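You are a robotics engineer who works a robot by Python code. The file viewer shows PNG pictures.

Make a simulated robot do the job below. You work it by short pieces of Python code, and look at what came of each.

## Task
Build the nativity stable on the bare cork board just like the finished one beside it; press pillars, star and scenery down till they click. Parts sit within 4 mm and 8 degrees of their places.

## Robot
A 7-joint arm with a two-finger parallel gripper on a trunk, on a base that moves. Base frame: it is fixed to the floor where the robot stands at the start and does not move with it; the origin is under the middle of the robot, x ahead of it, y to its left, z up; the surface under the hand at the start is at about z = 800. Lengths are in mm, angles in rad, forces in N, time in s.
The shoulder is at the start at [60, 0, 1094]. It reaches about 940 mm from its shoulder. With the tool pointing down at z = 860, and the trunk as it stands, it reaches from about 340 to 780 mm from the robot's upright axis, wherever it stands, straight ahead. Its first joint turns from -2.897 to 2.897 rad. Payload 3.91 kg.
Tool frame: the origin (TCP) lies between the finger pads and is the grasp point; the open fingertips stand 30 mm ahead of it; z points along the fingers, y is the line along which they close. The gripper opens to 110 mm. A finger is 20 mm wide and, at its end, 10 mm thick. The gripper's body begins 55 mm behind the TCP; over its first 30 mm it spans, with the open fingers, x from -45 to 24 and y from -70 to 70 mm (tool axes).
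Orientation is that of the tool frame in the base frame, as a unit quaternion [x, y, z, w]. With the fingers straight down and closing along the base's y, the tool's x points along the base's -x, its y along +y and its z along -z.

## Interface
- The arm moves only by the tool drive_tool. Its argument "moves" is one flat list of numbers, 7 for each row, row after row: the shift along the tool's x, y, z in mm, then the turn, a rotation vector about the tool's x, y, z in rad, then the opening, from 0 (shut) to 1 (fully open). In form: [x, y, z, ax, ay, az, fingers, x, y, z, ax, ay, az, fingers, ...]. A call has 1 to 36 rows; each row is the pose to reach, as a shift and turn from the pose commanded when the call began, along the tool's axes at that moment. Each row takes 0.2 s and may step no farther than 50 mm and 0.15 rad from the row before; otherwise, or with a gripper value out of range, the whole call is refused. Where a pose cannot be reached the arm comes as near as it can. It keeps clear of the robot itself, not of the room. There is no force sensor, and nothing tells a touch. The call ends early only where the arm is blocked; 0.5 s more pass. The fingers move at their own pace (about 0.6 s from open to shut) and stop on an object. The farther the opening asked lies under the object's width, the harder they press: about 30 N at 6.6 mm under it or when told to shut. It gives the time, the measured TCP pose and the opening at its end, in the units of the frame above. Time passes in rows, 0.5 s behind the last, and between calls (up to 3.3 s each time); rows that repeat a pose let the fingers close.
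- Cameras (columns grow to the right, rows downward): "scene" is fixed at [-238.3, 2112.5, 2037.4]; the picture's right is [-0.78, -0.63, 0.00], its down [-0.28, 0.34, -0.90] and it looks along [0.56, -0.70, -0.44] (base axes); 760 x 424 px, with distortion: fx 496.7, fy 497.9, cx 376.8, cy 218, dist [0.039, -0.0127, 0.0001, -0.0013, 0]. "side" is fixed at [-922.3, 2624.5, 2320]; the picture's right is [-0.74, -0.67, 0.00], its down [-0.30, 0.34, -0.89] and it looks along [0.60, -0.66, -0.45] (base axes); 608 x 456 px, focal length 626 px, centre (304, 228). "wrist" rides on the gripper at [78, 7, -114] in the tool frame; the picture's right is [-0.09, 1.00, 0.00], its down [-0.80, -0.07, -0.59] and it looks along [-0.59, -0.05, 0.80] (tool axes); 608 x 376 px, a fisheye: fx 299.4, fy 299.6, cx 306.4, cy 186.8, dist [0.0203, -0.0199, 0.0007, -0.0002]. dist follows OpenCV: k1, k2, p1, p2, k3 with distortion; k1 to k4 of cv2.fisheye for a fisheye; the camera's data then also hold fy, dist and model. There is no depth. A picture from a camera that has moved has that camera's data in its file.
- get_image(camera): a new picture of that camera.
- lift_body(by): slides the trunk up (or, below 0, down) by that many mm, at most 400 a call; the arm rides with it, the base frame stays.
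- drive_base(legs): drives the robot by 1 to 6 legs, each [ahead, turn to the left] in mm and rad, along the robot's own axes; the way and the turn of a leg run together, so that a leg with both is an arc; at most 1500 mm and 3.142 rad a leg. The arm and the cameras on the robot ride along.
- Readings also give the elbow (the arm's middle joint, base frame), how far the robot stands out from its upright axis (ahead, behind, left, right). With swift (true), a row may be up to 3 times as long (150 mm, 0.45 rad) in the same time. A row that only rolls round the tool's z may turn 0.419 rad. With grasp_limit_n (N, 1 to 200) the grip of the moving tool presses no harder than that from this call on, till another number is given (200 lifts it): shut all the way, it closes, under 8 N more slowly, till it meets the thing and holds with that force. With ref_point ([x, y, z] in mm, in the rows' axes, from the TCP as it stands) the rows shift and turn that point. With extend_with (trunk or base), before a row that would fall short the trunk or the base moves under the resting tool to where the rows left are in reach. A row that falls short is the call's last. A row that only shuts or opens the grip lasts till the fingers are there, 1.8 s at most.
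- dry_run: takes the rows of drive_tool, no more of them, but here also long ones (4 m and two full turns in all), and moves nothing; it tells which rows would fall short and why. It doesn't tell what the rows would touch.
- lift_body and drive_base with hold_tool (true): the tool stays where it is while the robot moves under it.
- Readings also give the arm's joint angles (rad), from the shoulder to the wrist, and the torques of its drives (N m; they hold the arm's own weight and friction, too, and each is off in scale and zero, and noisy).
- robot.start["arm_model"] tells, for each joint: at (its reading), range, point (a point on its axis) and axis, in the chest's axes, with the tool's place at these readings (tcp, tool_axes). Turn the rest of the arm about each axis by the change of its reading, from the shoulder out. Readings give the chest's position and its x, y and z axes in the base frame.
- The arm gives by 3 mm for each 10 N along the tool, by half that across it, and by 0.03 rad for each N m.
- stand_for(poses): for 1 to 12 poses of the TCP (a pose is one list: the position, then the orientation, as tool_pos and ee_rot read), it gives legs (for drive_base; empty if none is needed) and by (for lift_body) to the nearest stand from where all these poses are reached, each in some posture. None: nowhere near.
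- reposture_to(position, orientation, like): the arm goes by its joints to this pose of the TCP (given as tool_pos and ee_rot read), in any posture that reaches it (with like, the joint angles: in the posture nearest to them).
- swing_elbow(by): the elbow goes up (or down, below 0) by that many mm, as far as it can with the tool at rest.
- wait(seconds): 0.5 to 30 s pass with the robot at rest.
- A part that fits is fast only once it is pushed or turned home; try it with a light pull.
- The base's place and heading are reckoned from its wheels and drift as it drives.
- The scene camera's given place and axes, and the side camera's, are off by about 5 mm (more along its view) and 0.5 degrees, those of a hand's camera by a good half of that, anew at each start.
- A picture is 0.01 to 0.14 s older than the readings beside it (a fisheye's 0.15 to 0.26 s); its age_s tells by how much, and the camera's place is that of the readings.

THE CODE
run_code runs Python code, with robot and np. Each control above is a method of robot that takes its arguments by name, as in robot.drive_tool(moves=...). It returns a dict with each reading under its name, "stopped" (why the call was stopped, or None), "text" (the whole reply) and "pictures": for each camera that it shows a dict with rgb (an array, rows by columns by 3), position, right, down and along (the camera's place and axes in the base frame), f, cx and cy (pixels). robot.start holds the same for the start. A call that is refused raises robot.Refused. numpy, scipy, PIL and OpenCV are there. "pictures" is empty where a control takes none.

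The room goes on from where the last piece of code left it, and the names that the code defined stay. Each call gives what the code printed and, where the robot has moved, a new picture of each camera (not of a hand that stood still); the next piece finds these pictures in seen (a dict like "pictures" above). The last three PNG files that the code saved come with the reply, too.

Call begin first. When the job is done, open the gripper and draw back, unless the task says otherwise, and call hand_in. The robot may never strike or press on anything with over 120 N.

Request:
begin()

```text
The code runs in /workdir/runs/start0.
t: 0.0
tool_pos: [461.1, -128.6, 1057.6]
ee_rot: [-0.001, 1.0, 0.001, 0.0]
opening: 110.3
joint angles: [0.086, 0.244, -0.257, 2.018, 0.08, 0.888, -0.386]
joint torques: [0.99, -20.44, 1.48, -5.79, -0.36, 0.0, -0.16]
elbow: [186.9, -23.1, 1453.8]
trunk travel left (down, up): [-539.0, 71.0]
robot x, y, heading: [-0.7, -3.0, 0.002]
stands out: [517.0, 250.0, 262.0, 258.0]
chest position: [0.5, -0.5, 1094.7]
chest axes: [[1.0, 0.0, 0.0], [0.0, 1.0, 0.0], [0.0, 0.0, 1.0]]
at 0 s; pictures: scene, wrist, side
```

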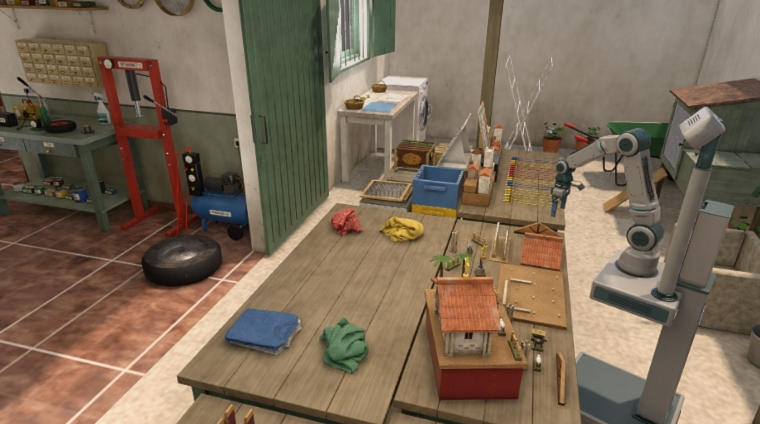

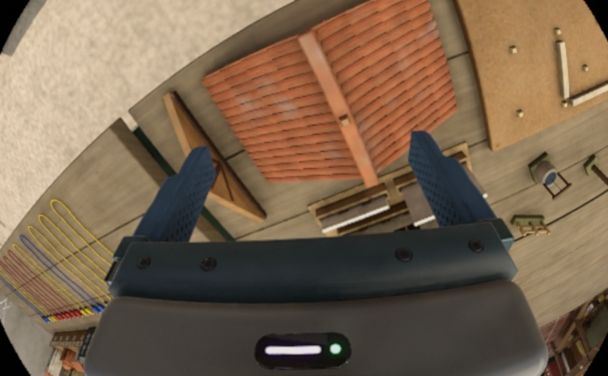

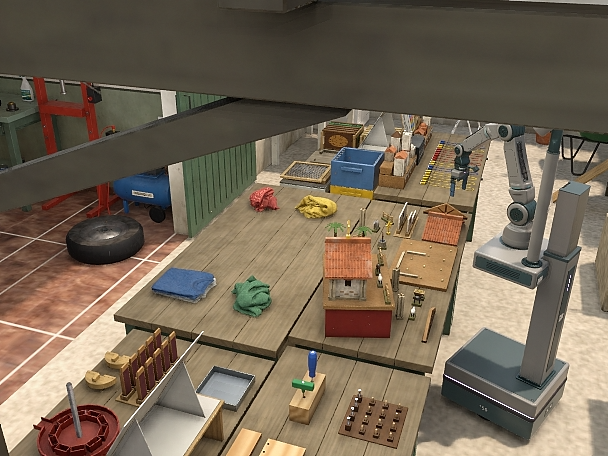

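```python
import numpy as np, cv2, os
from PIL import Image
print(robot.start.keys())
for k,v in robot.start.items():
    if k!='pictures': print(k, v)
for c,p in robot.start['pictures'].items():
    print(c,{k:(v if k!='rgb' else v.shape) for k,v in p.items()})
def crop(rgb,x0,y0,x1,y1,s,name):
    im=Image.fromarray(rgb[y0:y1,x0:x1]).resize(((x1-x0)*s,(y1-y0)*s),Image.LANCZOS); im.save(name)
P=robot.start['pictures']
crop(P['scene']['rgb'],410,200,600,424,5,'a.png')
crop(P['side']['rgb'],300,180,480,360,6,'b.png')
print(os.getcwd(), os.listdir('.'))
```

```text
dict_keys(['stopped', 'text', 't', 'tool_pos', 'ee_rot', 'opening', 'joint angles', 'joint torques', 'elbow', 'trunk travel left (down, up)', 'robot x, y, heading', 'stands out', 'chest position', 'chest axes', 'pictures', 'arm_model'])
stopped None
text t: 0.0
tool_pos: [461.1, -128.6, 1057.6]
ee_rot: [-0.001, 1.0, 0.001, 0.0]
opening: 110.3
joint angles: [0.086, 0.244, -0.257, 2.018, 0.08, 0.888, -0.386]
joint torques: [0.99, -20.44, 1.48, -5.79, -0.36, 0.0, -0.16]
elbow: [186.9, -23.1, 1453.8]
trunk travel left (down, up): [-539.0, 71.0]
robot x, y, heading: [-0.7, -3.0, 0.002]
stands out: [517.0, 250.0, 262.0, 258.0]
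chest position: [0.5, -0.5, 1094.7]
chest axes: [[1.0, 0.0, 0.0], [0.0, 1.0, 0.0], [0.0, 0.0, 1.0]]
t 0.0
tool_pos [461.1, -128.6, 1057.6]
ee_rot [-0.001, 1.0, 0.001, 0.0]
opening 110.3
joint angles [0.086, 0.244, -0.257, 2.018, 0.08, 0.888, -0.386]
joint torques [0.99, -20.44, 1.48, -5.79, -0.36, 0.0, -0.16]
elbow [186.9, -23.1, 1453.8]
trunk travel left (down, up) [-539.0, 71.0]
robot x, y, heading [-0.7, -3.0, 0.002]
stands out [517.0, 250.0, 262.0, 258.0]
chest position [0.5, -0.5, 1094.7]
chest axes [[1.0, 0.0, 0.0], [0.0, 1.0, 0.0], [0.0, 0.0, 1.0]]
arm_model {'at': [0.08622, 0.2447, -0.25709, 2.01812, 0.07941, 0.88802, -0.38624], 'range': [[-2.86234, 2.86234], [-1.46608, 2.05949], [-2.56563, 2.56563], [0.03491, 2.56563], [-2.86234, 2.86234], [-2.00713, 2.00713], [-3.00197, 3.00197]], 'point': [[60.0, 0.0, -159.9], [60.0, 0.0, 0.1], [87.5, -2.4, 110.7], [186.2, -20.6, 359.9], [289.8, -59.5, 318.4], [460.9, -129.1, 168.3], [460.9, -129.1, 98.3]], 'axis': [[0.0, 0.0, -1.0], [0.086, 0.9963, 0.0], [0.2414, -0.0209, 0.9702], [0.329, 0.9423, -0.0616], [0.7187, -0.2922, -0.631], [0.3766, 0.9264, 0.0], [0.0, 0.0, -1.0]], 'slides': [False, False, False, False, False, False, False], 'tcp': [460.9, -129.1, -36.7], 'tool_axes': [[-1.0, 0.0, 0.0], [0.0, 1.0, 0.0], [0.0, 0.0, -1.0]]}
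scene {'position': array([-238.3, 2112.5, 2037.4]), 'right': array([-0.7776, -0.6288,  0.    ]), 'down': array([-0.2778,  0.3435, -0.8971]), 'along': array([ 0.5641, -0.6976, -0.4417]), 'f': 496.7, 'cx': 376.8, 'cy': 218.0, 'fy': 497.9, 'dist': array([ 0.039 , -0.0127,  0.0001, -0.0013,  0.    ]), 'model': 'radial', 'age_s': 0.079, 'rgb': (424, 760, 3)}
wrist {'position': array([ 384.8, -121.7, 1171.3]), 'right': array([ 8.750e-02,  9.961e-01, -4.000e-04]), 'down': array([ 0.8015, -0.0702,  0.5939]), 'along': array([ 0.5915, -0.0523, -0.8045]), 'f': 299.4, 'cx': 306.4, 'cy': 186.8, 'fy': 299.6, 'dist': array([ 0.0203, -0.0199,  0.0007, -0.0002]), 'model': 'fisheye', 'age_s': 0.238, 'rgb': (376, 608, 3)}
side {'position': array([-922.3, 2624.5, 2320. ]), 'right': array([-0.7445, -0.6676,  0.    ]), 'down': array([-0.3013,  0.336 , -0.8924]), 'along': array([ 0.5957, -0.6644, -0.4513]), 'f': 626.4, 'cx': 304.0, 'cy': 228.0, 'age_s': 0.077, 'rgb': (456, 608, 3)}
/workdir/runs/start0 ['now.json', '.link', '.new', 'a.png', '.mark', '.shown', 'printed.txt', 'pics', 'b.png']
at 0 s; pictures: a.png, b.png
```

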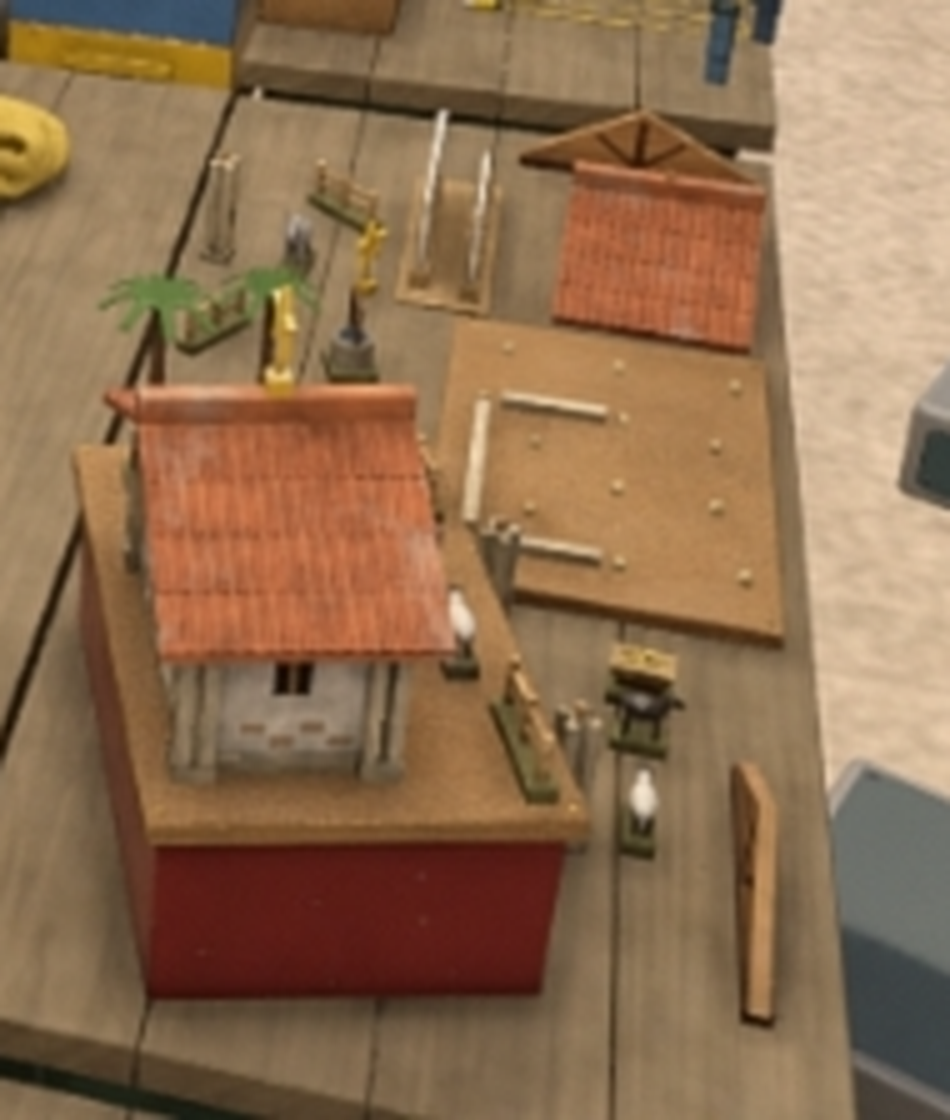

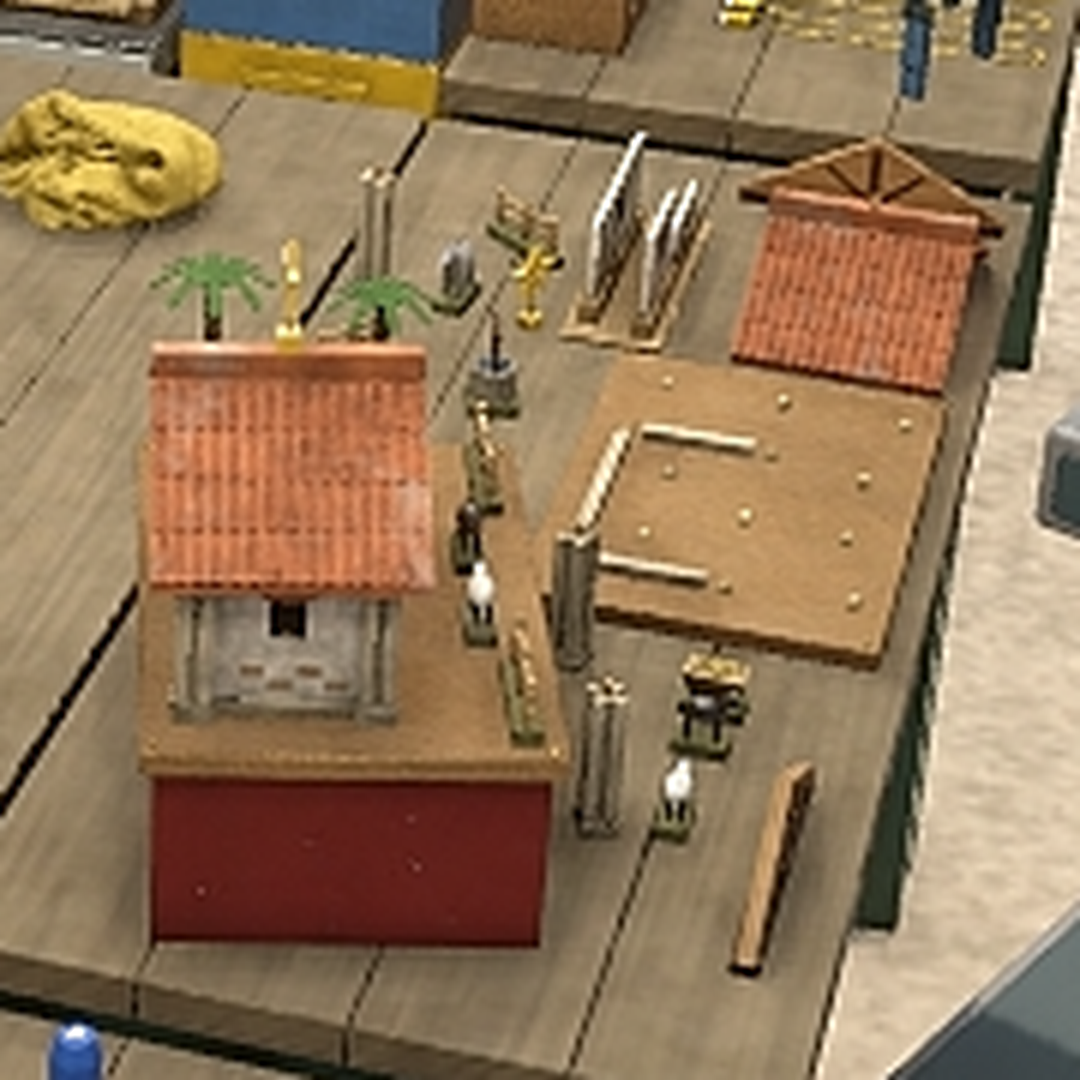

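```python
lib = r'''
import numpy as np, cv2, pickle, os
from PIL import Image, ImageDraw
from scipy.spatial.transform import Rotation as Rot, Slerp
np.set_printoptions(precision=2, suppress=True, linewidth=160)
def cam_R(p): return np.stack([p['right'],p['down'],p['along']],1)
def cam_K(p): return np.array([[p['f'],0,p['cx']],[0,p.get('fy',p['f']),p['cy']],[0,0,1.]])
def proj(p,X):
    X=np.atleast_2d(np.asarray(X,float)); c=(X-p['position'])@cam_R(p)
    fy=p.get('fy',p['f'])
    if p.get('model')=='fisheye':
        r=np.hypot(c[:,0],c[:,1])+1e-12; th=np.arctan2(r,c[:,2]); k=p['dist']
        td=th*(1+k[0]*th**2+k[1]*th**4+k[2]*th**6+k[3]*th**8)
        return np.stack([p['f']*td*c[:,0]/r+p['cx'],fy*td*c[:,1]/r+p['cy']],1)
    x=c[:,0]/c[:,2];y=c[:,1]/c[:,2]
    if 'dist' in p:
        k1,k2,p1,p2,k3=p['dist'];r2=x*x+y*y;g=1+k1*r2+k2*r2**2+k3*r2**3
        x,y=x*g+2*p1*x*y+p2*(r2+2*x*x),y*g+p1*(r2+2*y*y)+2*p2*x*y
    return np.stack([p['f']*x+p['cx'],fy*y+p['cy']],1)
def ray(p,uv):
    uv=np.atleast_2d(np.asarray(uv,float)); fy=p.get('fy',p['f'])
    x=(uv[:,0]-p['cx'])/p['f'];y=(uv[:,1]-p['cy'])/fy
    if p.get('model')=='fisheye':
        td=np.hypot(x,y)+1e-12;th=td.copy();k=p['dist']
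        for i in range(20): th=td/(1+k[0]*th**2+k[1]*th**4+k[2]*th**6+k[3]*th**8)
        c=np.stack([np.sin(th)*x/td,np.sin(th)*y/td,np.cos(th)],1)
    else:
        if 'dist' in p:
            u=cv2.undistortPoints(uv.reshape(-1,1,2),cam_K(p),np.asarray(p['dist'])).reshape(-1,2);x,y=u[:,0],u[:,1]
        c=np.stack([x,y,np.ones_like(x)],1);c/=np.linalg.norm(c,axis=1,keepdims=True)
    return c@cam_R(p).T
def onz(p,uv,z):
    d=ray(p,uv);t=(z-p['position'][2])/d[:,2]
    return p['position']+d*t[:,None]
def tri(obs):
    A=np.zeros((3,3));b=np.zeros(3)
    for p,uv in obs:
        d=ray(p,uv)[0];M=np.eye(3)-np.outer(d,d);A+=M;b+=M@p['position']
    X=np.linalg.solve(A,b)
    return X,[float(np.round(np.linalg.norm(proj(p,X)[0]-uv),2)) for p,uv in obs]
def crop(rgb,x0,y0,x1,y1,s,name):
    im=Image.fromarray(rgb[y0:y1,x0:x1]).resize(((x1-x0)*s,(y1-y0)*s),Image.LANCZOS); im.save(name)
'''
open('/workdir/lib1.py','w').write(lib); exec(lib)
S=robot.start['pictures']['scene']; W=robot.start['pictures']['wrist']
def sc(u,v): return (410+(u+.5)/5-.5,200+(v+.5)/5-.5)
for n,uv,z in [('board FR',(765,362),815),('board FL',(783,636),815),('board BR',(458,320),815),('box1',(150,997),800),('box2',(540,993),800),('gable2a',(758,1020),800),('gable1',(520,160),800),('pillar',(220,260),800),('tableedge',(775,160),800),('tableedge2',(850,1100),800),('sheep',(637,840),800)]:
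    print(n,onz(S,sc(*uv),z))
print(onz(W,[(492,150),(205,78),(456,110),(165,93),(265,218)],805))
```

```text
board FR [[316.52  81.48 815.  ]]
board FL [[162.76 458.12 815.  ]]
board BR [[565.35 190.44 815.  ]]
box1 [[ 352.33 1058.47  800.  ]]
box2 [[158.66 895.82 800.  ]]
gable2a [[ 41.8  828.47 800.  ]]
gable1 [[ 671.57 -173.35  800.  ]]
pillar [[809.37 211.25 800.  ]]
tableedge [[ 461.7  -343.53  800.  ]]
tableedge2 [[-24.84 854.82 800.  ]]
sheep [[165.8  723.05 800.  ]]
[[ 607.62  153.75  805.  ]
 [ 470.54 -259.62  805.  ]
 [ 539.42   74.66  805.  ]
 [ 480.79 -321.9   805.  ]
 [ 712.37 -219.8   805.  ]]
at 0 s; pictures: none, as the robot has not moved
```

```python
lib2 = r'''
R0=np.diag([-1.,1,-1])
def Rz(d): return Rot.from_euler('z',d,degrees=True).as_matrix()
def Ry(d): return Rot.from_euler('y',d,degrees=True).as_matrix()
def Rx(d): return Rot.from_euler('x',d,degrees=True).as_matrix()
def RT(yaw,pitch=0,roll=0): return Rz(yaw)@Ry(pitch)@Rx(roll)@R0
def meas(r): return np.array(r['tool_pos'],float),Rot.from_quat(r['ee_rot']).as_matrix()
def sync(r):
    ST['p'],ST['R']=meas(r); ST['last']=r
def rows_for(wps,step=30.,astep=0.12):
    # wps: list of (p,R,g[,step]) absolute
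    p0,Rc=ST['p'],ST['R'];pp,RR,gg=p0,Rc,ST['g'];rows=[]
    for w in wps:
        p,R,g=w[:3]; s=w[3] if len(w)>3 else step
        p=pp if p is None else np.asarray(p,float);R=RR if R is None else R;g=gg if g is None else g
        rv=Rot.from_matrix(RR.T@R).as_rotvec()
        n=max(1,int(np.ceil(np.linalg.norm(p-pp)/s-1e-6)),int(np.ceil(np.linalg.norm(rv)/astep)))
        for i in range(1,n+1):
            rows.append((pp+(p-pp)*i/n,RR@Rot.from_rotvec(rv*i/n).as_matrix(),g))
        pp,RR,gg=p,R,g
    return rows
def flat(rows):
    out=[]
    for p,R,g in rows:
        out+=list(ST['R'].T@(p-ST['p']))+list(Rot.from_matrix(ST['R'].T@R).as_rotvec())+[float(np.clip(g/110.,0,1))]
    return [float(x) for x in out]
def status(r):
    p,R=meas(r)
    e=Rot.from_matrix(R@ST['R'].T).as_rotvec()
    print('t',r['t'],'pos',p,'err',p-ST['p'],'rot',np.degrees(e),'open',r['opening'],'stopped',r['stopped'])
def go(wps,step=30.,astep=0.12,quiet=False,**kw):
    rows=rows_for(wps,step,astep)
    while rows:
        # keep each call's turn under 2.5 rad
        n=0
        while n<min(36,len(rows)) and Rot.from_matrix(ST['R'].T@rows[n][1]).magnitude()<2.6: n+=1
        ch,rows=rows[:n],rows[n:]
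        r=robot.drive_tool(moves=flat(ch),**kw)
        ST['p'],ST['R'],ST['g']=ch[-1];ST['last']=r
        if r['stopped']:
            print('STOPPED',r['text']); status(r); sync(r); raise RuntimeError('stopped')
    if not quiet: status(r)
    return r
def mv(p=None,R=None,g=None,step=30.,**kw): return go([(p,R,g)],step=step,**kw)
def dry(wps):
    rows=rows_for(wps,step=1e4,astep=1.0)
    r=robot.dry_run(moves=flat(rows)); return r['text']
def snap(name=None,cam='wrist',save=True,s=2):
    r=robot.get_image(camera=cam); p=dict(r['pictures'][cam]); 
    l=ST['last']
    p['tool_pos']=np.array(l['tool_pos']);p['ee_rot']=np.array(l['ee_rot']);p['cmd_p']=ST['p'].copy();p['cmd_R']=ST['R'].copy();p['opening']=l['opening'];p['joints']=l.get('joint angles');p['cam']=cam
    if name is None: name='w%d'%len(PIC)
    PIC[name]=p
    os.makedirs('/workdir/p',exist_ok=True); pickle.dump(p,open('/workdir/p/%s.pkl'%name,'wb'))
    if save:
        h,w=p['rgb'].shape[:2]; crop(p['rgb'],0,0,w,h,s,name+'.png')
    return p
'''
open('/workdir/lib2.py','w').write(lib2); exec(lib2)
ST={'g':110.}; PIC={}
sync(robot.start); ST['R']=RT(0)
TA=22.
def T(u,v,z): return Rz(TA)@np.array([u,v,z],float)
print(dry([(T(450,150,1100),RT(22,10),None)]))
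r=mv(T(450,150,1100),RT(22,10))
print(r['text']); print(r['pictures'].keys())
r2=robot.get_image(camera='wrist'); print(r2.keys(), r2['text'])
p=snap('s1')
```

```text
every row is in reach
t 3.5 pos [ 361.2  309.3 1097. ] err [ 0.16  1.65 -3.  ] rot [-0.15 -0.1  -0.11] open 110.3 stopped None
t: 3.5
tool_pos: [361.2, 309.3, 1097.0]
ee_rot: [-0.189, 0.978, -0.018, -0.085]
opening: 110.3
joint angles: [-0.593, 0.295, 0.211, 1.822, 0.009, 1.194, 0.417]
joint torques: [1.19, -22.95, 2.9, -6.0, -0.22, 0.11, -0.19]
elbow: [177.6, 88.7, 1448.6]
joints allow a turn about the tool's z of: [2.793, -4.538]
trunk travel left (down, up): [-539.0, 71.0]
robot x, y, heading: [-0.7, -3.0, 0.002]
stands out: [454.0, 250.0, 382.0, 258.0]
chest position: [0.5, -0.6, 1094.7]
chest axes: [[1.0, 0.0001, 0.0], [-0.0001, 1.0, 0.0001], [0.0, -0.0001, 1.0]]
dict_keys([])
dict_keys(['stopped', 'text', 'taken', 'pictures']) taken
at 4 s; pictures: scene, wrist, side, s1.png
```

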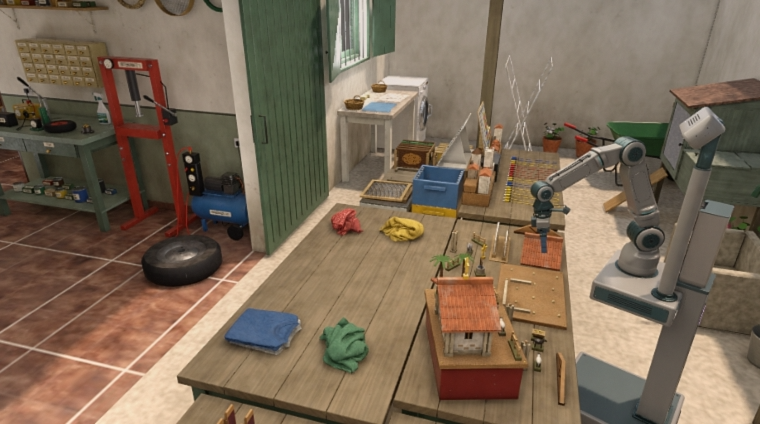

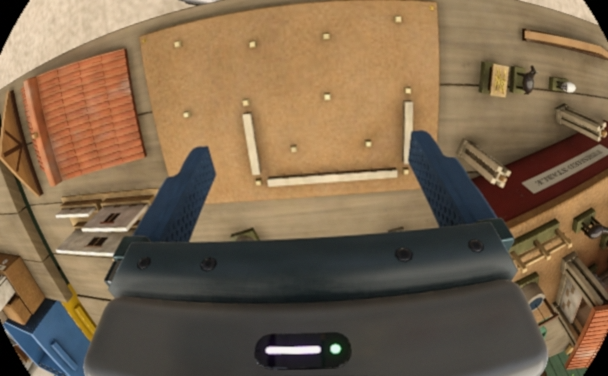

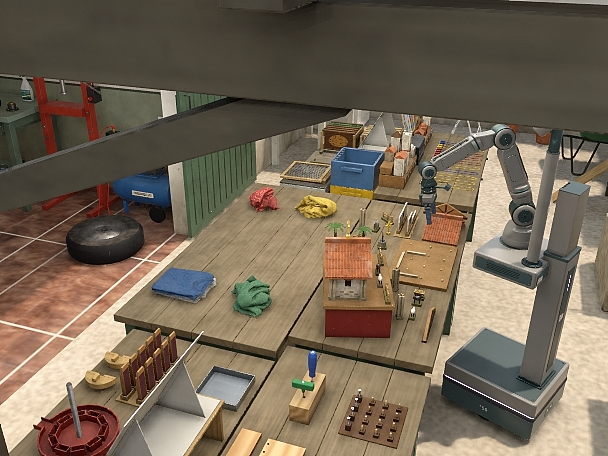

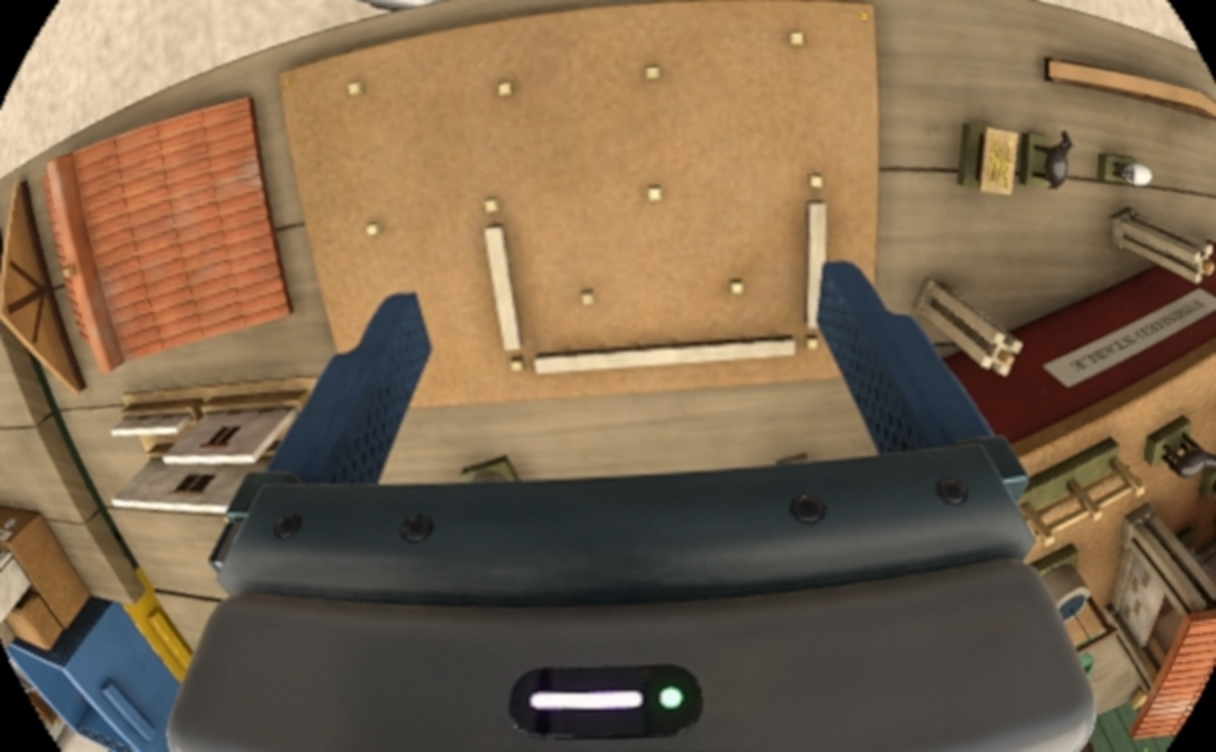

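```python
lib3 = r'''
def vcam(p,target,fov=40,size=(1000,800),up=(0,0,1)):
    a=np.asarray(target,float)-p['position'];a/=np.linalg.norm(a)
    r=np.cross(a,np.asarray(up,float));r/=np.linalg.norm(r);d=np.cross(a,r)
    f=size[0]/2/np.tan(np.radians(fov/2))
    return dict(position=p['position'],right=r,down=d,along=a,f=f,cx=(size[0]-1)/2,cy=(size[1]-1)/2,size=size)
def view(p,target,fov=40,size=(1000,800),up=(0,0,1),name=None):
    v=vcam(p,target,fov,size,up)
    uu,vv=np.meshgrid(np.arange(size[0]),np.arange(size[1]))
    d=ray(v,np.stack([uu.ravel(),vv.ravel()],1))
    m=proj(p,p['position']+d*100).astype(np.float32).reshape(size[1],size[0],2)
    v['rgb']=cv2.remap(p['rgb'],m[...,0],m[...,1],cv2.INTER_LANCZOS4)
    if name: Image.fromarray(v['rgb']).save(name+'.png'); VW[name]=v
    return v
VW={}
def ortho(p,F,xr,yr,z,s=3,grid=20,name=None):
    # F(x,y,z)->base; picture: x up, y to the left
    xs=np.arange(xr[1],xr[0],-1/s);ys=np.arange(yr[1],yr[0],-1/s)
    Y,X=np.meshgrid(ys,xs)
    o=F(0,0,z);ex=F(1,0,z)-o;ey=F(0,1,z)-o
    Pw=o+X.reshape(-1,1)*ex+Y.reshape(-1,1)*ey
    m=proj(p,Pw).astype(np.float32).reshape(len(xs),len(ys),2)
    im=cv2.remap(p['rgb'],m[...,0],m[...,1],cv2.INTER_LANCZOS4)
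    if grid:
        im=im.copy();ov=im.copy()
        for x in range(int(np.ceil(xr[0]/grid))*grid,int(xr[1])+1,grid):
            r=int(round((xr[1]-x)*s));cv2.line(ov,(0,r),(im.shape[1],r),(0,255,255),1)
        for y in range(int(np.ceil(yr[0]/grid))*grid,int(yr[1])+1,grid):
            c=int(round((yr[1]-y)*s));cv2.line(ov,(c,0),(c,im.shape[0]),(0,255,255),1)
        im=cv2.addWeighted(im,.75,ov,.25,0)
        for x in range(int(np.ceil(xr[0]/grid))*grid,int(xr[1])+1,grid):
            r=int(round((xr[1]-x)*s));cv2.putText(im,str(x),(2,r-2),0,.4,(255,255,255),1,cv2.LINE_AA)
        for y in range(int(np.ceil(yr[0]/grid))*grid,int(yr[1])+1,grid):
            c=int(round((yr[1]-y)*s));cv2.putText(im,str(y),(c+2,12),0,.4,(255,255,255),1,cv2.LINE_AA)
    if name: Image.fromarray(im).save(name+'.png')
    return im
def flip(p,name,s=2):
    im=Image.fromarray(p['rgb'][:290][::-1,::-1]);im.resize((im.width*s,im.height*s),Image.LANCZOS).save(name+'.png')
def tile(ims,name,cols=2):
    h=max(i.shape[0] for i in ims);w=max(i.shape[1] for i in ims);rows=-(-len(ims)//cols)
    o=np.zeros((rows*h,cols*w,3),np.uint8)
    for k,i in enumerate(ims): o[k//cols*h:k//cols*h+i.shape[0],k%cols*w:k%cols*w+i.shape[1]]=i
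    Image.fromarray(o).save(name+'.png')
def shot(name,w=0.5):
    if w: ST['last']=robot.wait(seconds=w)
    return snap(name,save=False)
'''
open('/workdir/lib3.py','w').write(lib3); exec(lib3)
print(ST['last']['tool_pos'])
p=shot('s1b'); print(p['tool_pos'],p['ee_rot'])
mv(T(640,60,1100),RT(22,0)); p=shot('s2'); flip(p,'s2')
mv(T(500,200,1130),RT(75,-25)); p=shot('s3'); flip(p,'s3')
ortho(PIC['s1b'],T,(280,680),(-120,460),815,2,name='o1')
```

```text
[361.2, 309.3, 1097.0]
[ 361.5  309.  1096.7] [-0.19  0.98 -0.02 -0.09]
t 6.1 pos [ 570.7  296.1 1098.4] err [-0.22  0.72 -1.6 ] rot [-0.16  0.2  -0.1 ] open 110.3 stopped None
t 8.8 pos [ 388.1  371.2 1129. ] err [-0.57 -1.54 -1.  ] rot [-0.01 -0.34  0.03] open 110.3 stopped None
at 9 s; pictures: scene, wrist, side, s2.png, s3.png, o1.png
```

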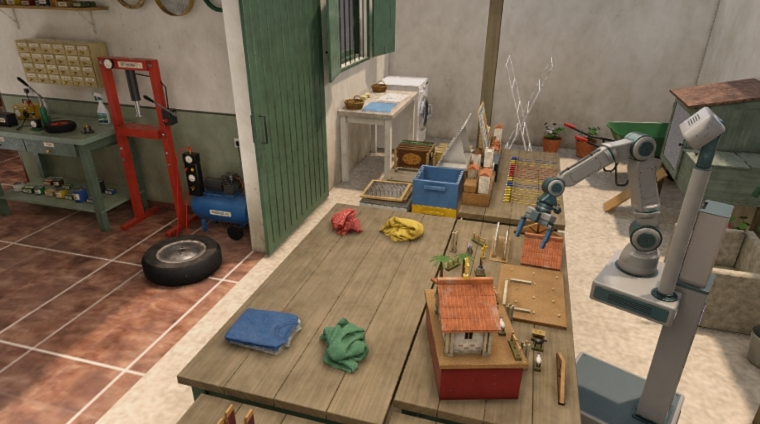

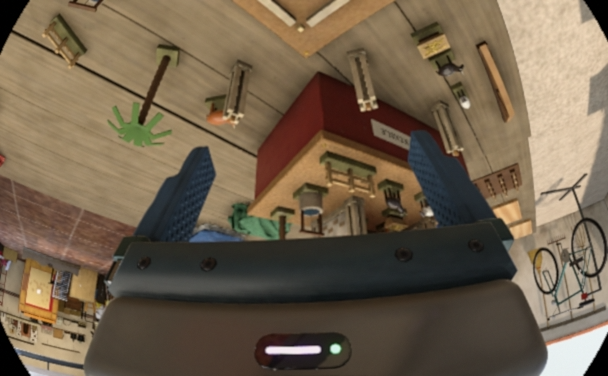

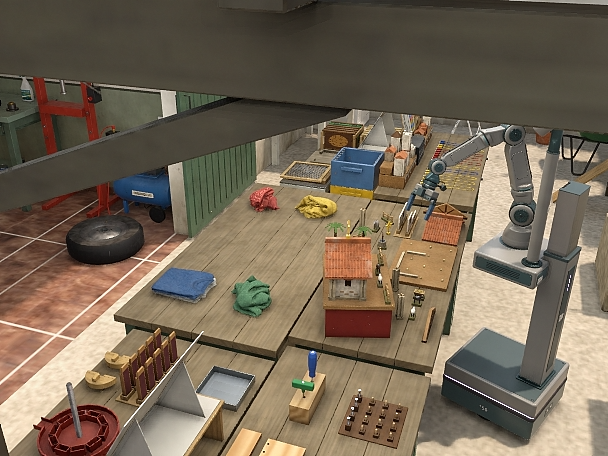

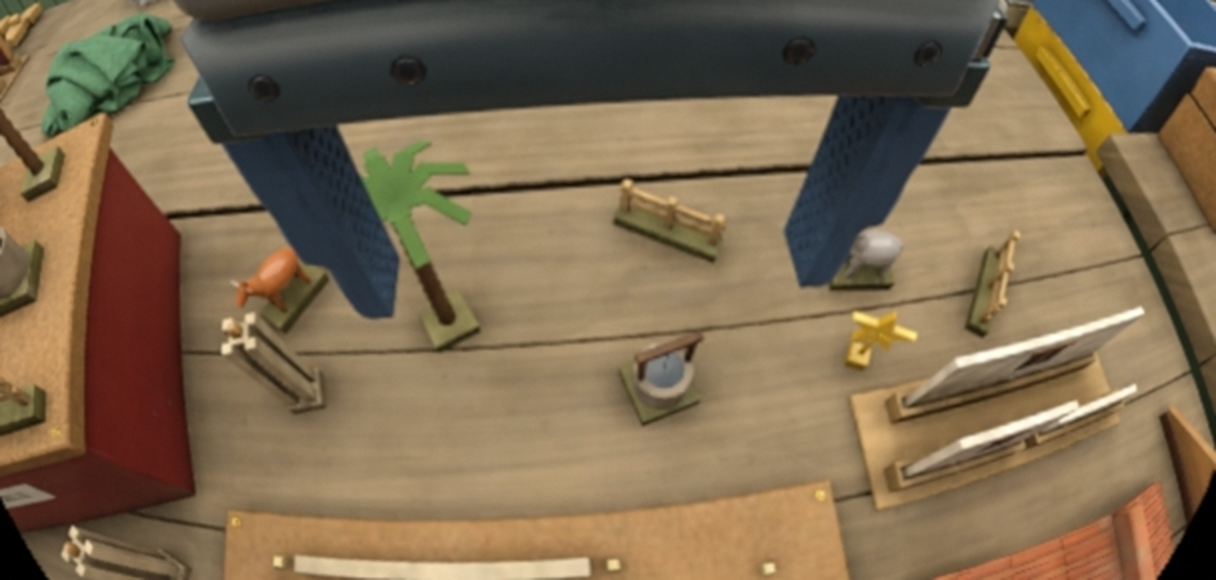

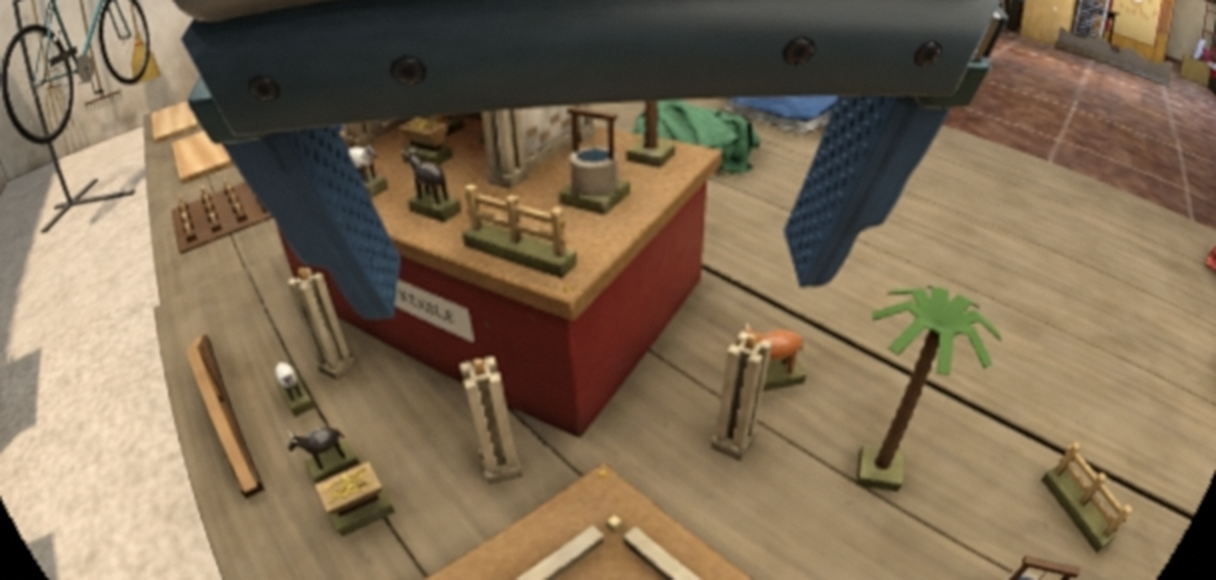

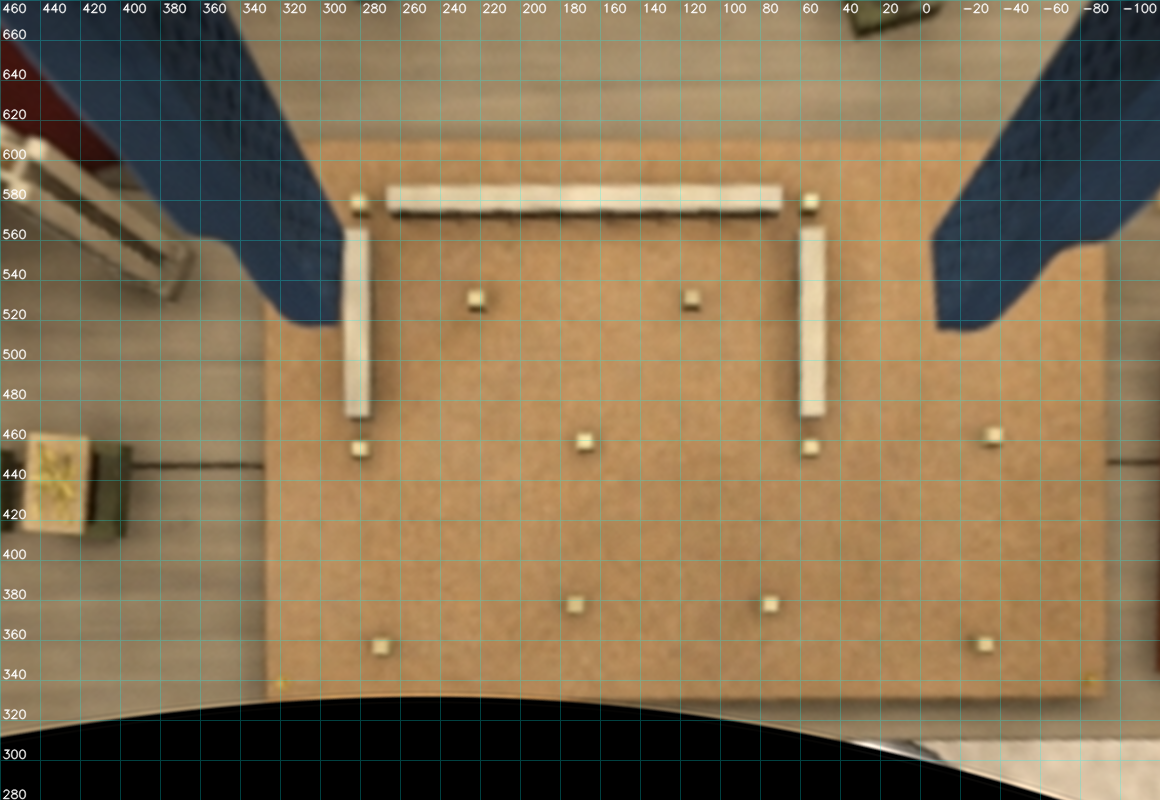

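```python
def uf(u,v,s=2): return (607-((u+.5)/s-.5),289-((v+.5)/s-.5))
def Ti(X): return np.asarray(X)@Rz(TA)
print('corner',Ti(onz(PIC['s3'],uf(580,433),800)),Ti(onz(PIC['s2'],uf(194,494),800)))
print('back corner',Ti(onz(PIC['s3'],uf(702,275),800)))
X,e=tri([(PIC['s3'],uf(575,298)),(PIC['s2'],uf(80,455))]);print(Ti(X),e)
X,e=tri([(PIC['s3'],uf(720,152)),(PIC['s2'],uf(110,116))]);print(Ti(X),e)
print(Ti(onz(S,sc(150,997),800)),Ti(onz(S,sc(540,993),800)))
for n,a,b in [('pillar',(746,340),(243,335))]:
    X,e=tri([(PIC['s3'],uf(*a)),(PIC['s2'],uf(*b))]);print(n,Ti(X),e)
X,e=tri([(PIC['s3'],uf(935,315)),(PIC['s2'],uf(398,190))]);print('palm',Ti(X),e)
print(dry([(T(380,450,1150),RT(50,-50),None)]))
```

```text
corner [[617.9  376.26 800.  ]] [[619.9  376.98 800.  ]]
back corner [[867.55 456.74 800.  ]]
[609.05 353.66 958.31] [3.2, 3.45]
[890.55 459.49 944.57] [0.39, 0.41]
[[723.19 849.41 800.  ]] [[482.69 771.15 800.  ]]
pillar [711.83 285.91 901.01] [2.06, 2.33]
palm [784.28 173.04 942.65] [1.84, 2.21]
every row is in reach
at 9 s; pictures: scene, wrist, side
```

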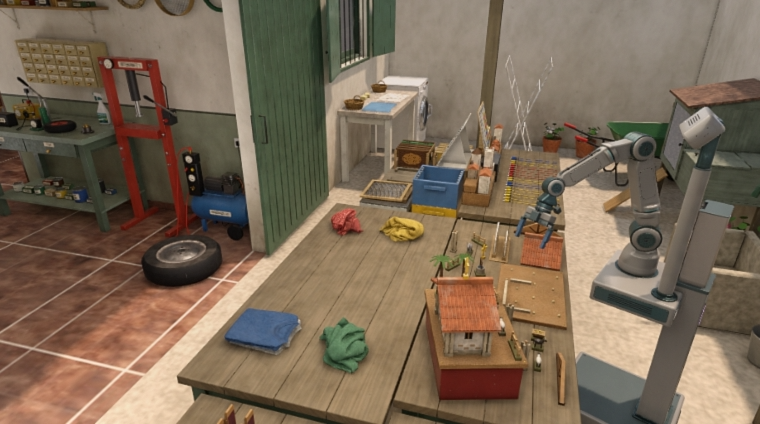

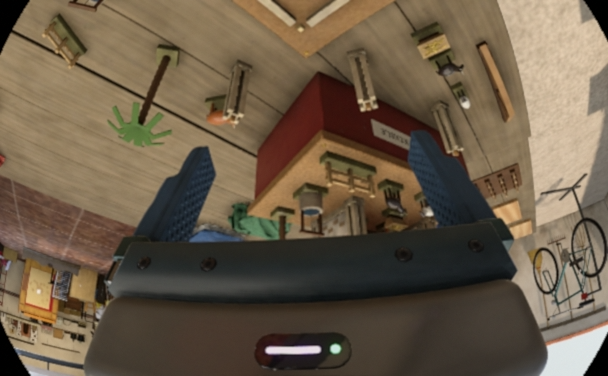

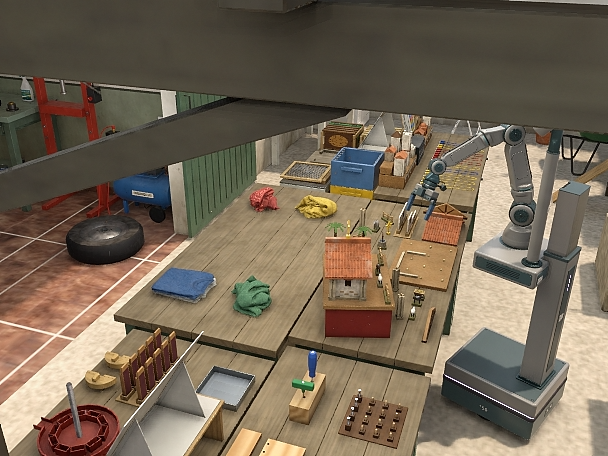

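```python
def M(x,y,z): return T(607,364,0)+Rz(TA+18)@np.array([x,y,z],float)
print(Ti(M(-130,230,1120)))
print(dry([(M(-130,230,1120),RT(40,-65),None)]))
go([(T(400,350,1150),RT(45,-45),None),(M(-130,230,1120),RT(40,-65),None)])
print(ST['last']['text'])
p=shot('m1'); flip(p,'m1')
v=view(p,M(120,230,1040),fov=70,size=(1200,900),name='m1v')
```

```text
[ 412.29  542.57 1120.  ]
every row is in reach
t 12.5 pos [ 179.   657.1 1118.2] err [-0.02 -0.41 -1.8 ] rot [-0.03 -0.06 -0.07] open 110.3 stopped None
t: 12.5
tool_pos: [179.0, 657.1, 1118.2]
ee_rot: [-0.288, 0.792, 0.183, 0.505]
opening: 110.3
joint angles: [-1.356, 0.602, 0.36, 1.66, -1.703, 0.958, 2.073]
joint torques: [0.68, -31.87, 3.74, -6.64, -1.29, 0.39, -0.15]
elbow: [98.9, 242.3, 1386.9]
joints allow a turn about the tool's z of: [0.873, -5.061]
trunk travel left (down, up): [-539.0, 71.0]
robot x, y, heading: [-0.7, -3.0, 0.002]
stands out: [250.0, 250.0, 726.0, 258.0]
chest position: [0.7, -0.6, 1094.7]
chest axes: [[1.0, 0.0001, -0.0002], [-0.0001, 1.0, 0.0001], [0.0002, -0.0001, 1.0]]
at 13 s; pictures: scene, wrist, side, m1.png, m1v.png
```

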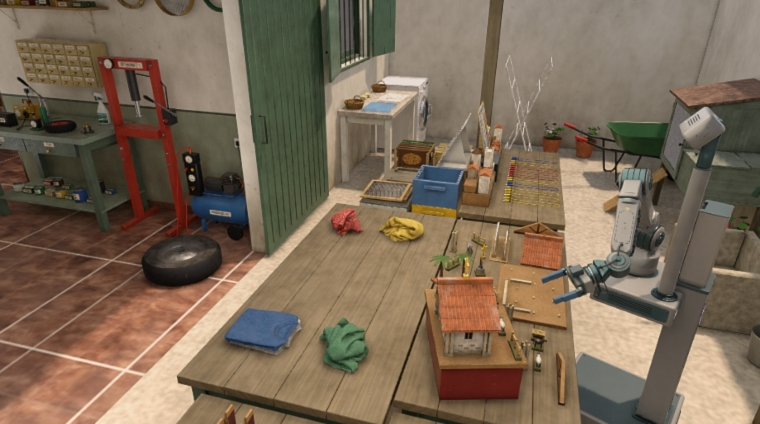

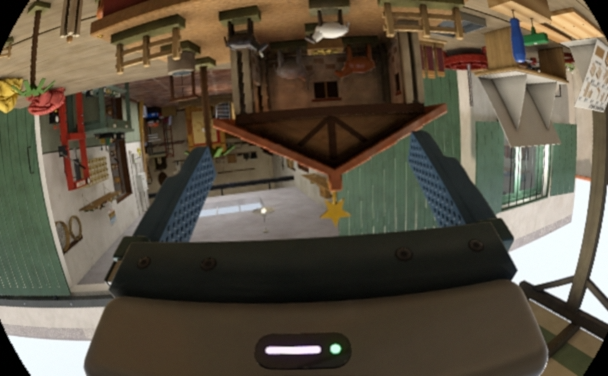

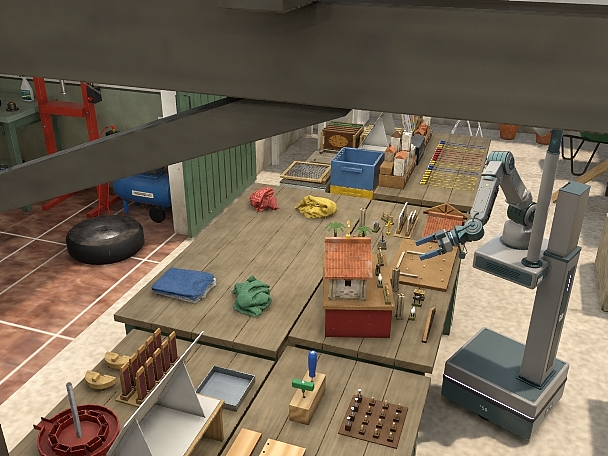

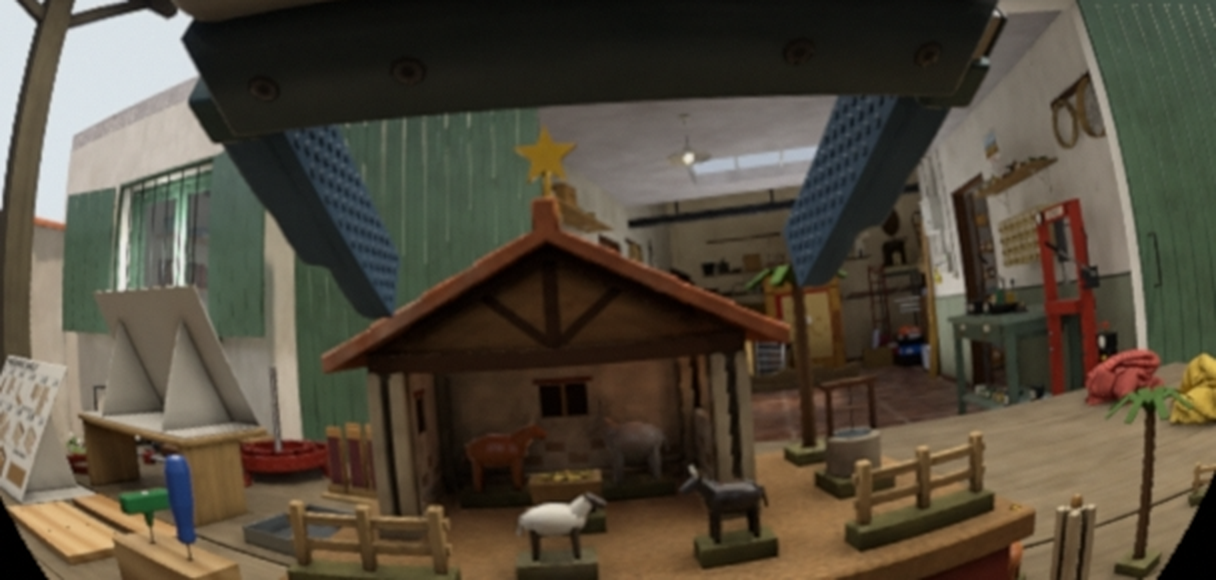

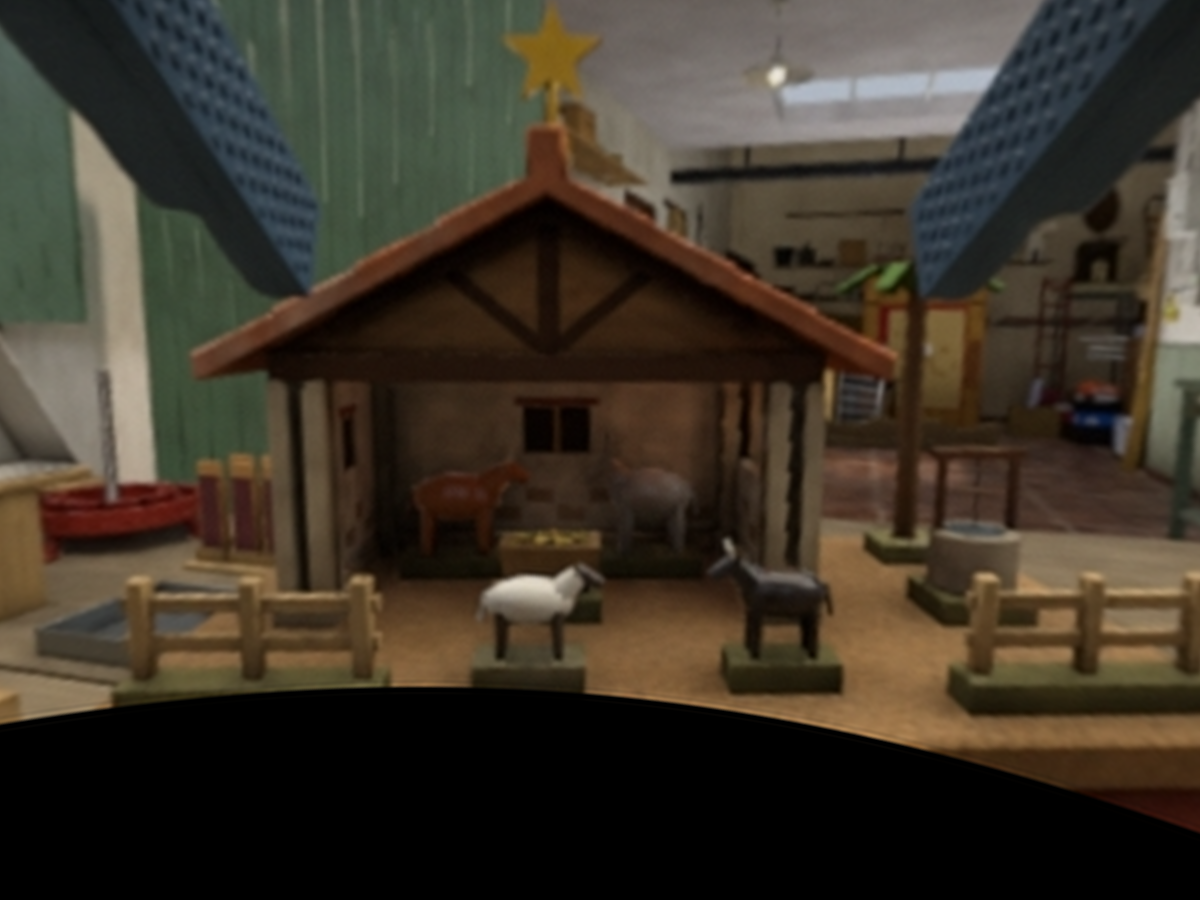

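```python
for n,pp,R in [('m2',M(-30,280,1100),RT(40,-35)),('m3',M(-30,150,1100),RT(40,-35)),('m4',M(-10,30,1090),RT(50,-30))]:
    print(dry([(pp,R,None)]))
    mv(pp,R); p=shot(n); flip(p,n)
```

```text
every row is in reach
t 14.5 pos [ 223.1  759.3 1100. ] err [-0.38 -0.79  0.  ] rot [ 0.09  0.24 -0.1 ] open 110.3 stopped None
every row is in reach
t 16.5 pos [ 307.7  659.7 1098.8] err [ 0.66 -0.8  -1.2 ] rot [ 0.32 -0.06 -0.06] open 110.3 stopped None
every row is in reach
t 18.4 pos [ 397.7  582.5 1088.2] err [-1.8   1.07 -1.8 ] rot [0.07 0.21 0.16] open 110.3 stopped None
at 19 s; pictures: scene, wrist, side, m2.png, m3.png, m4.png
```

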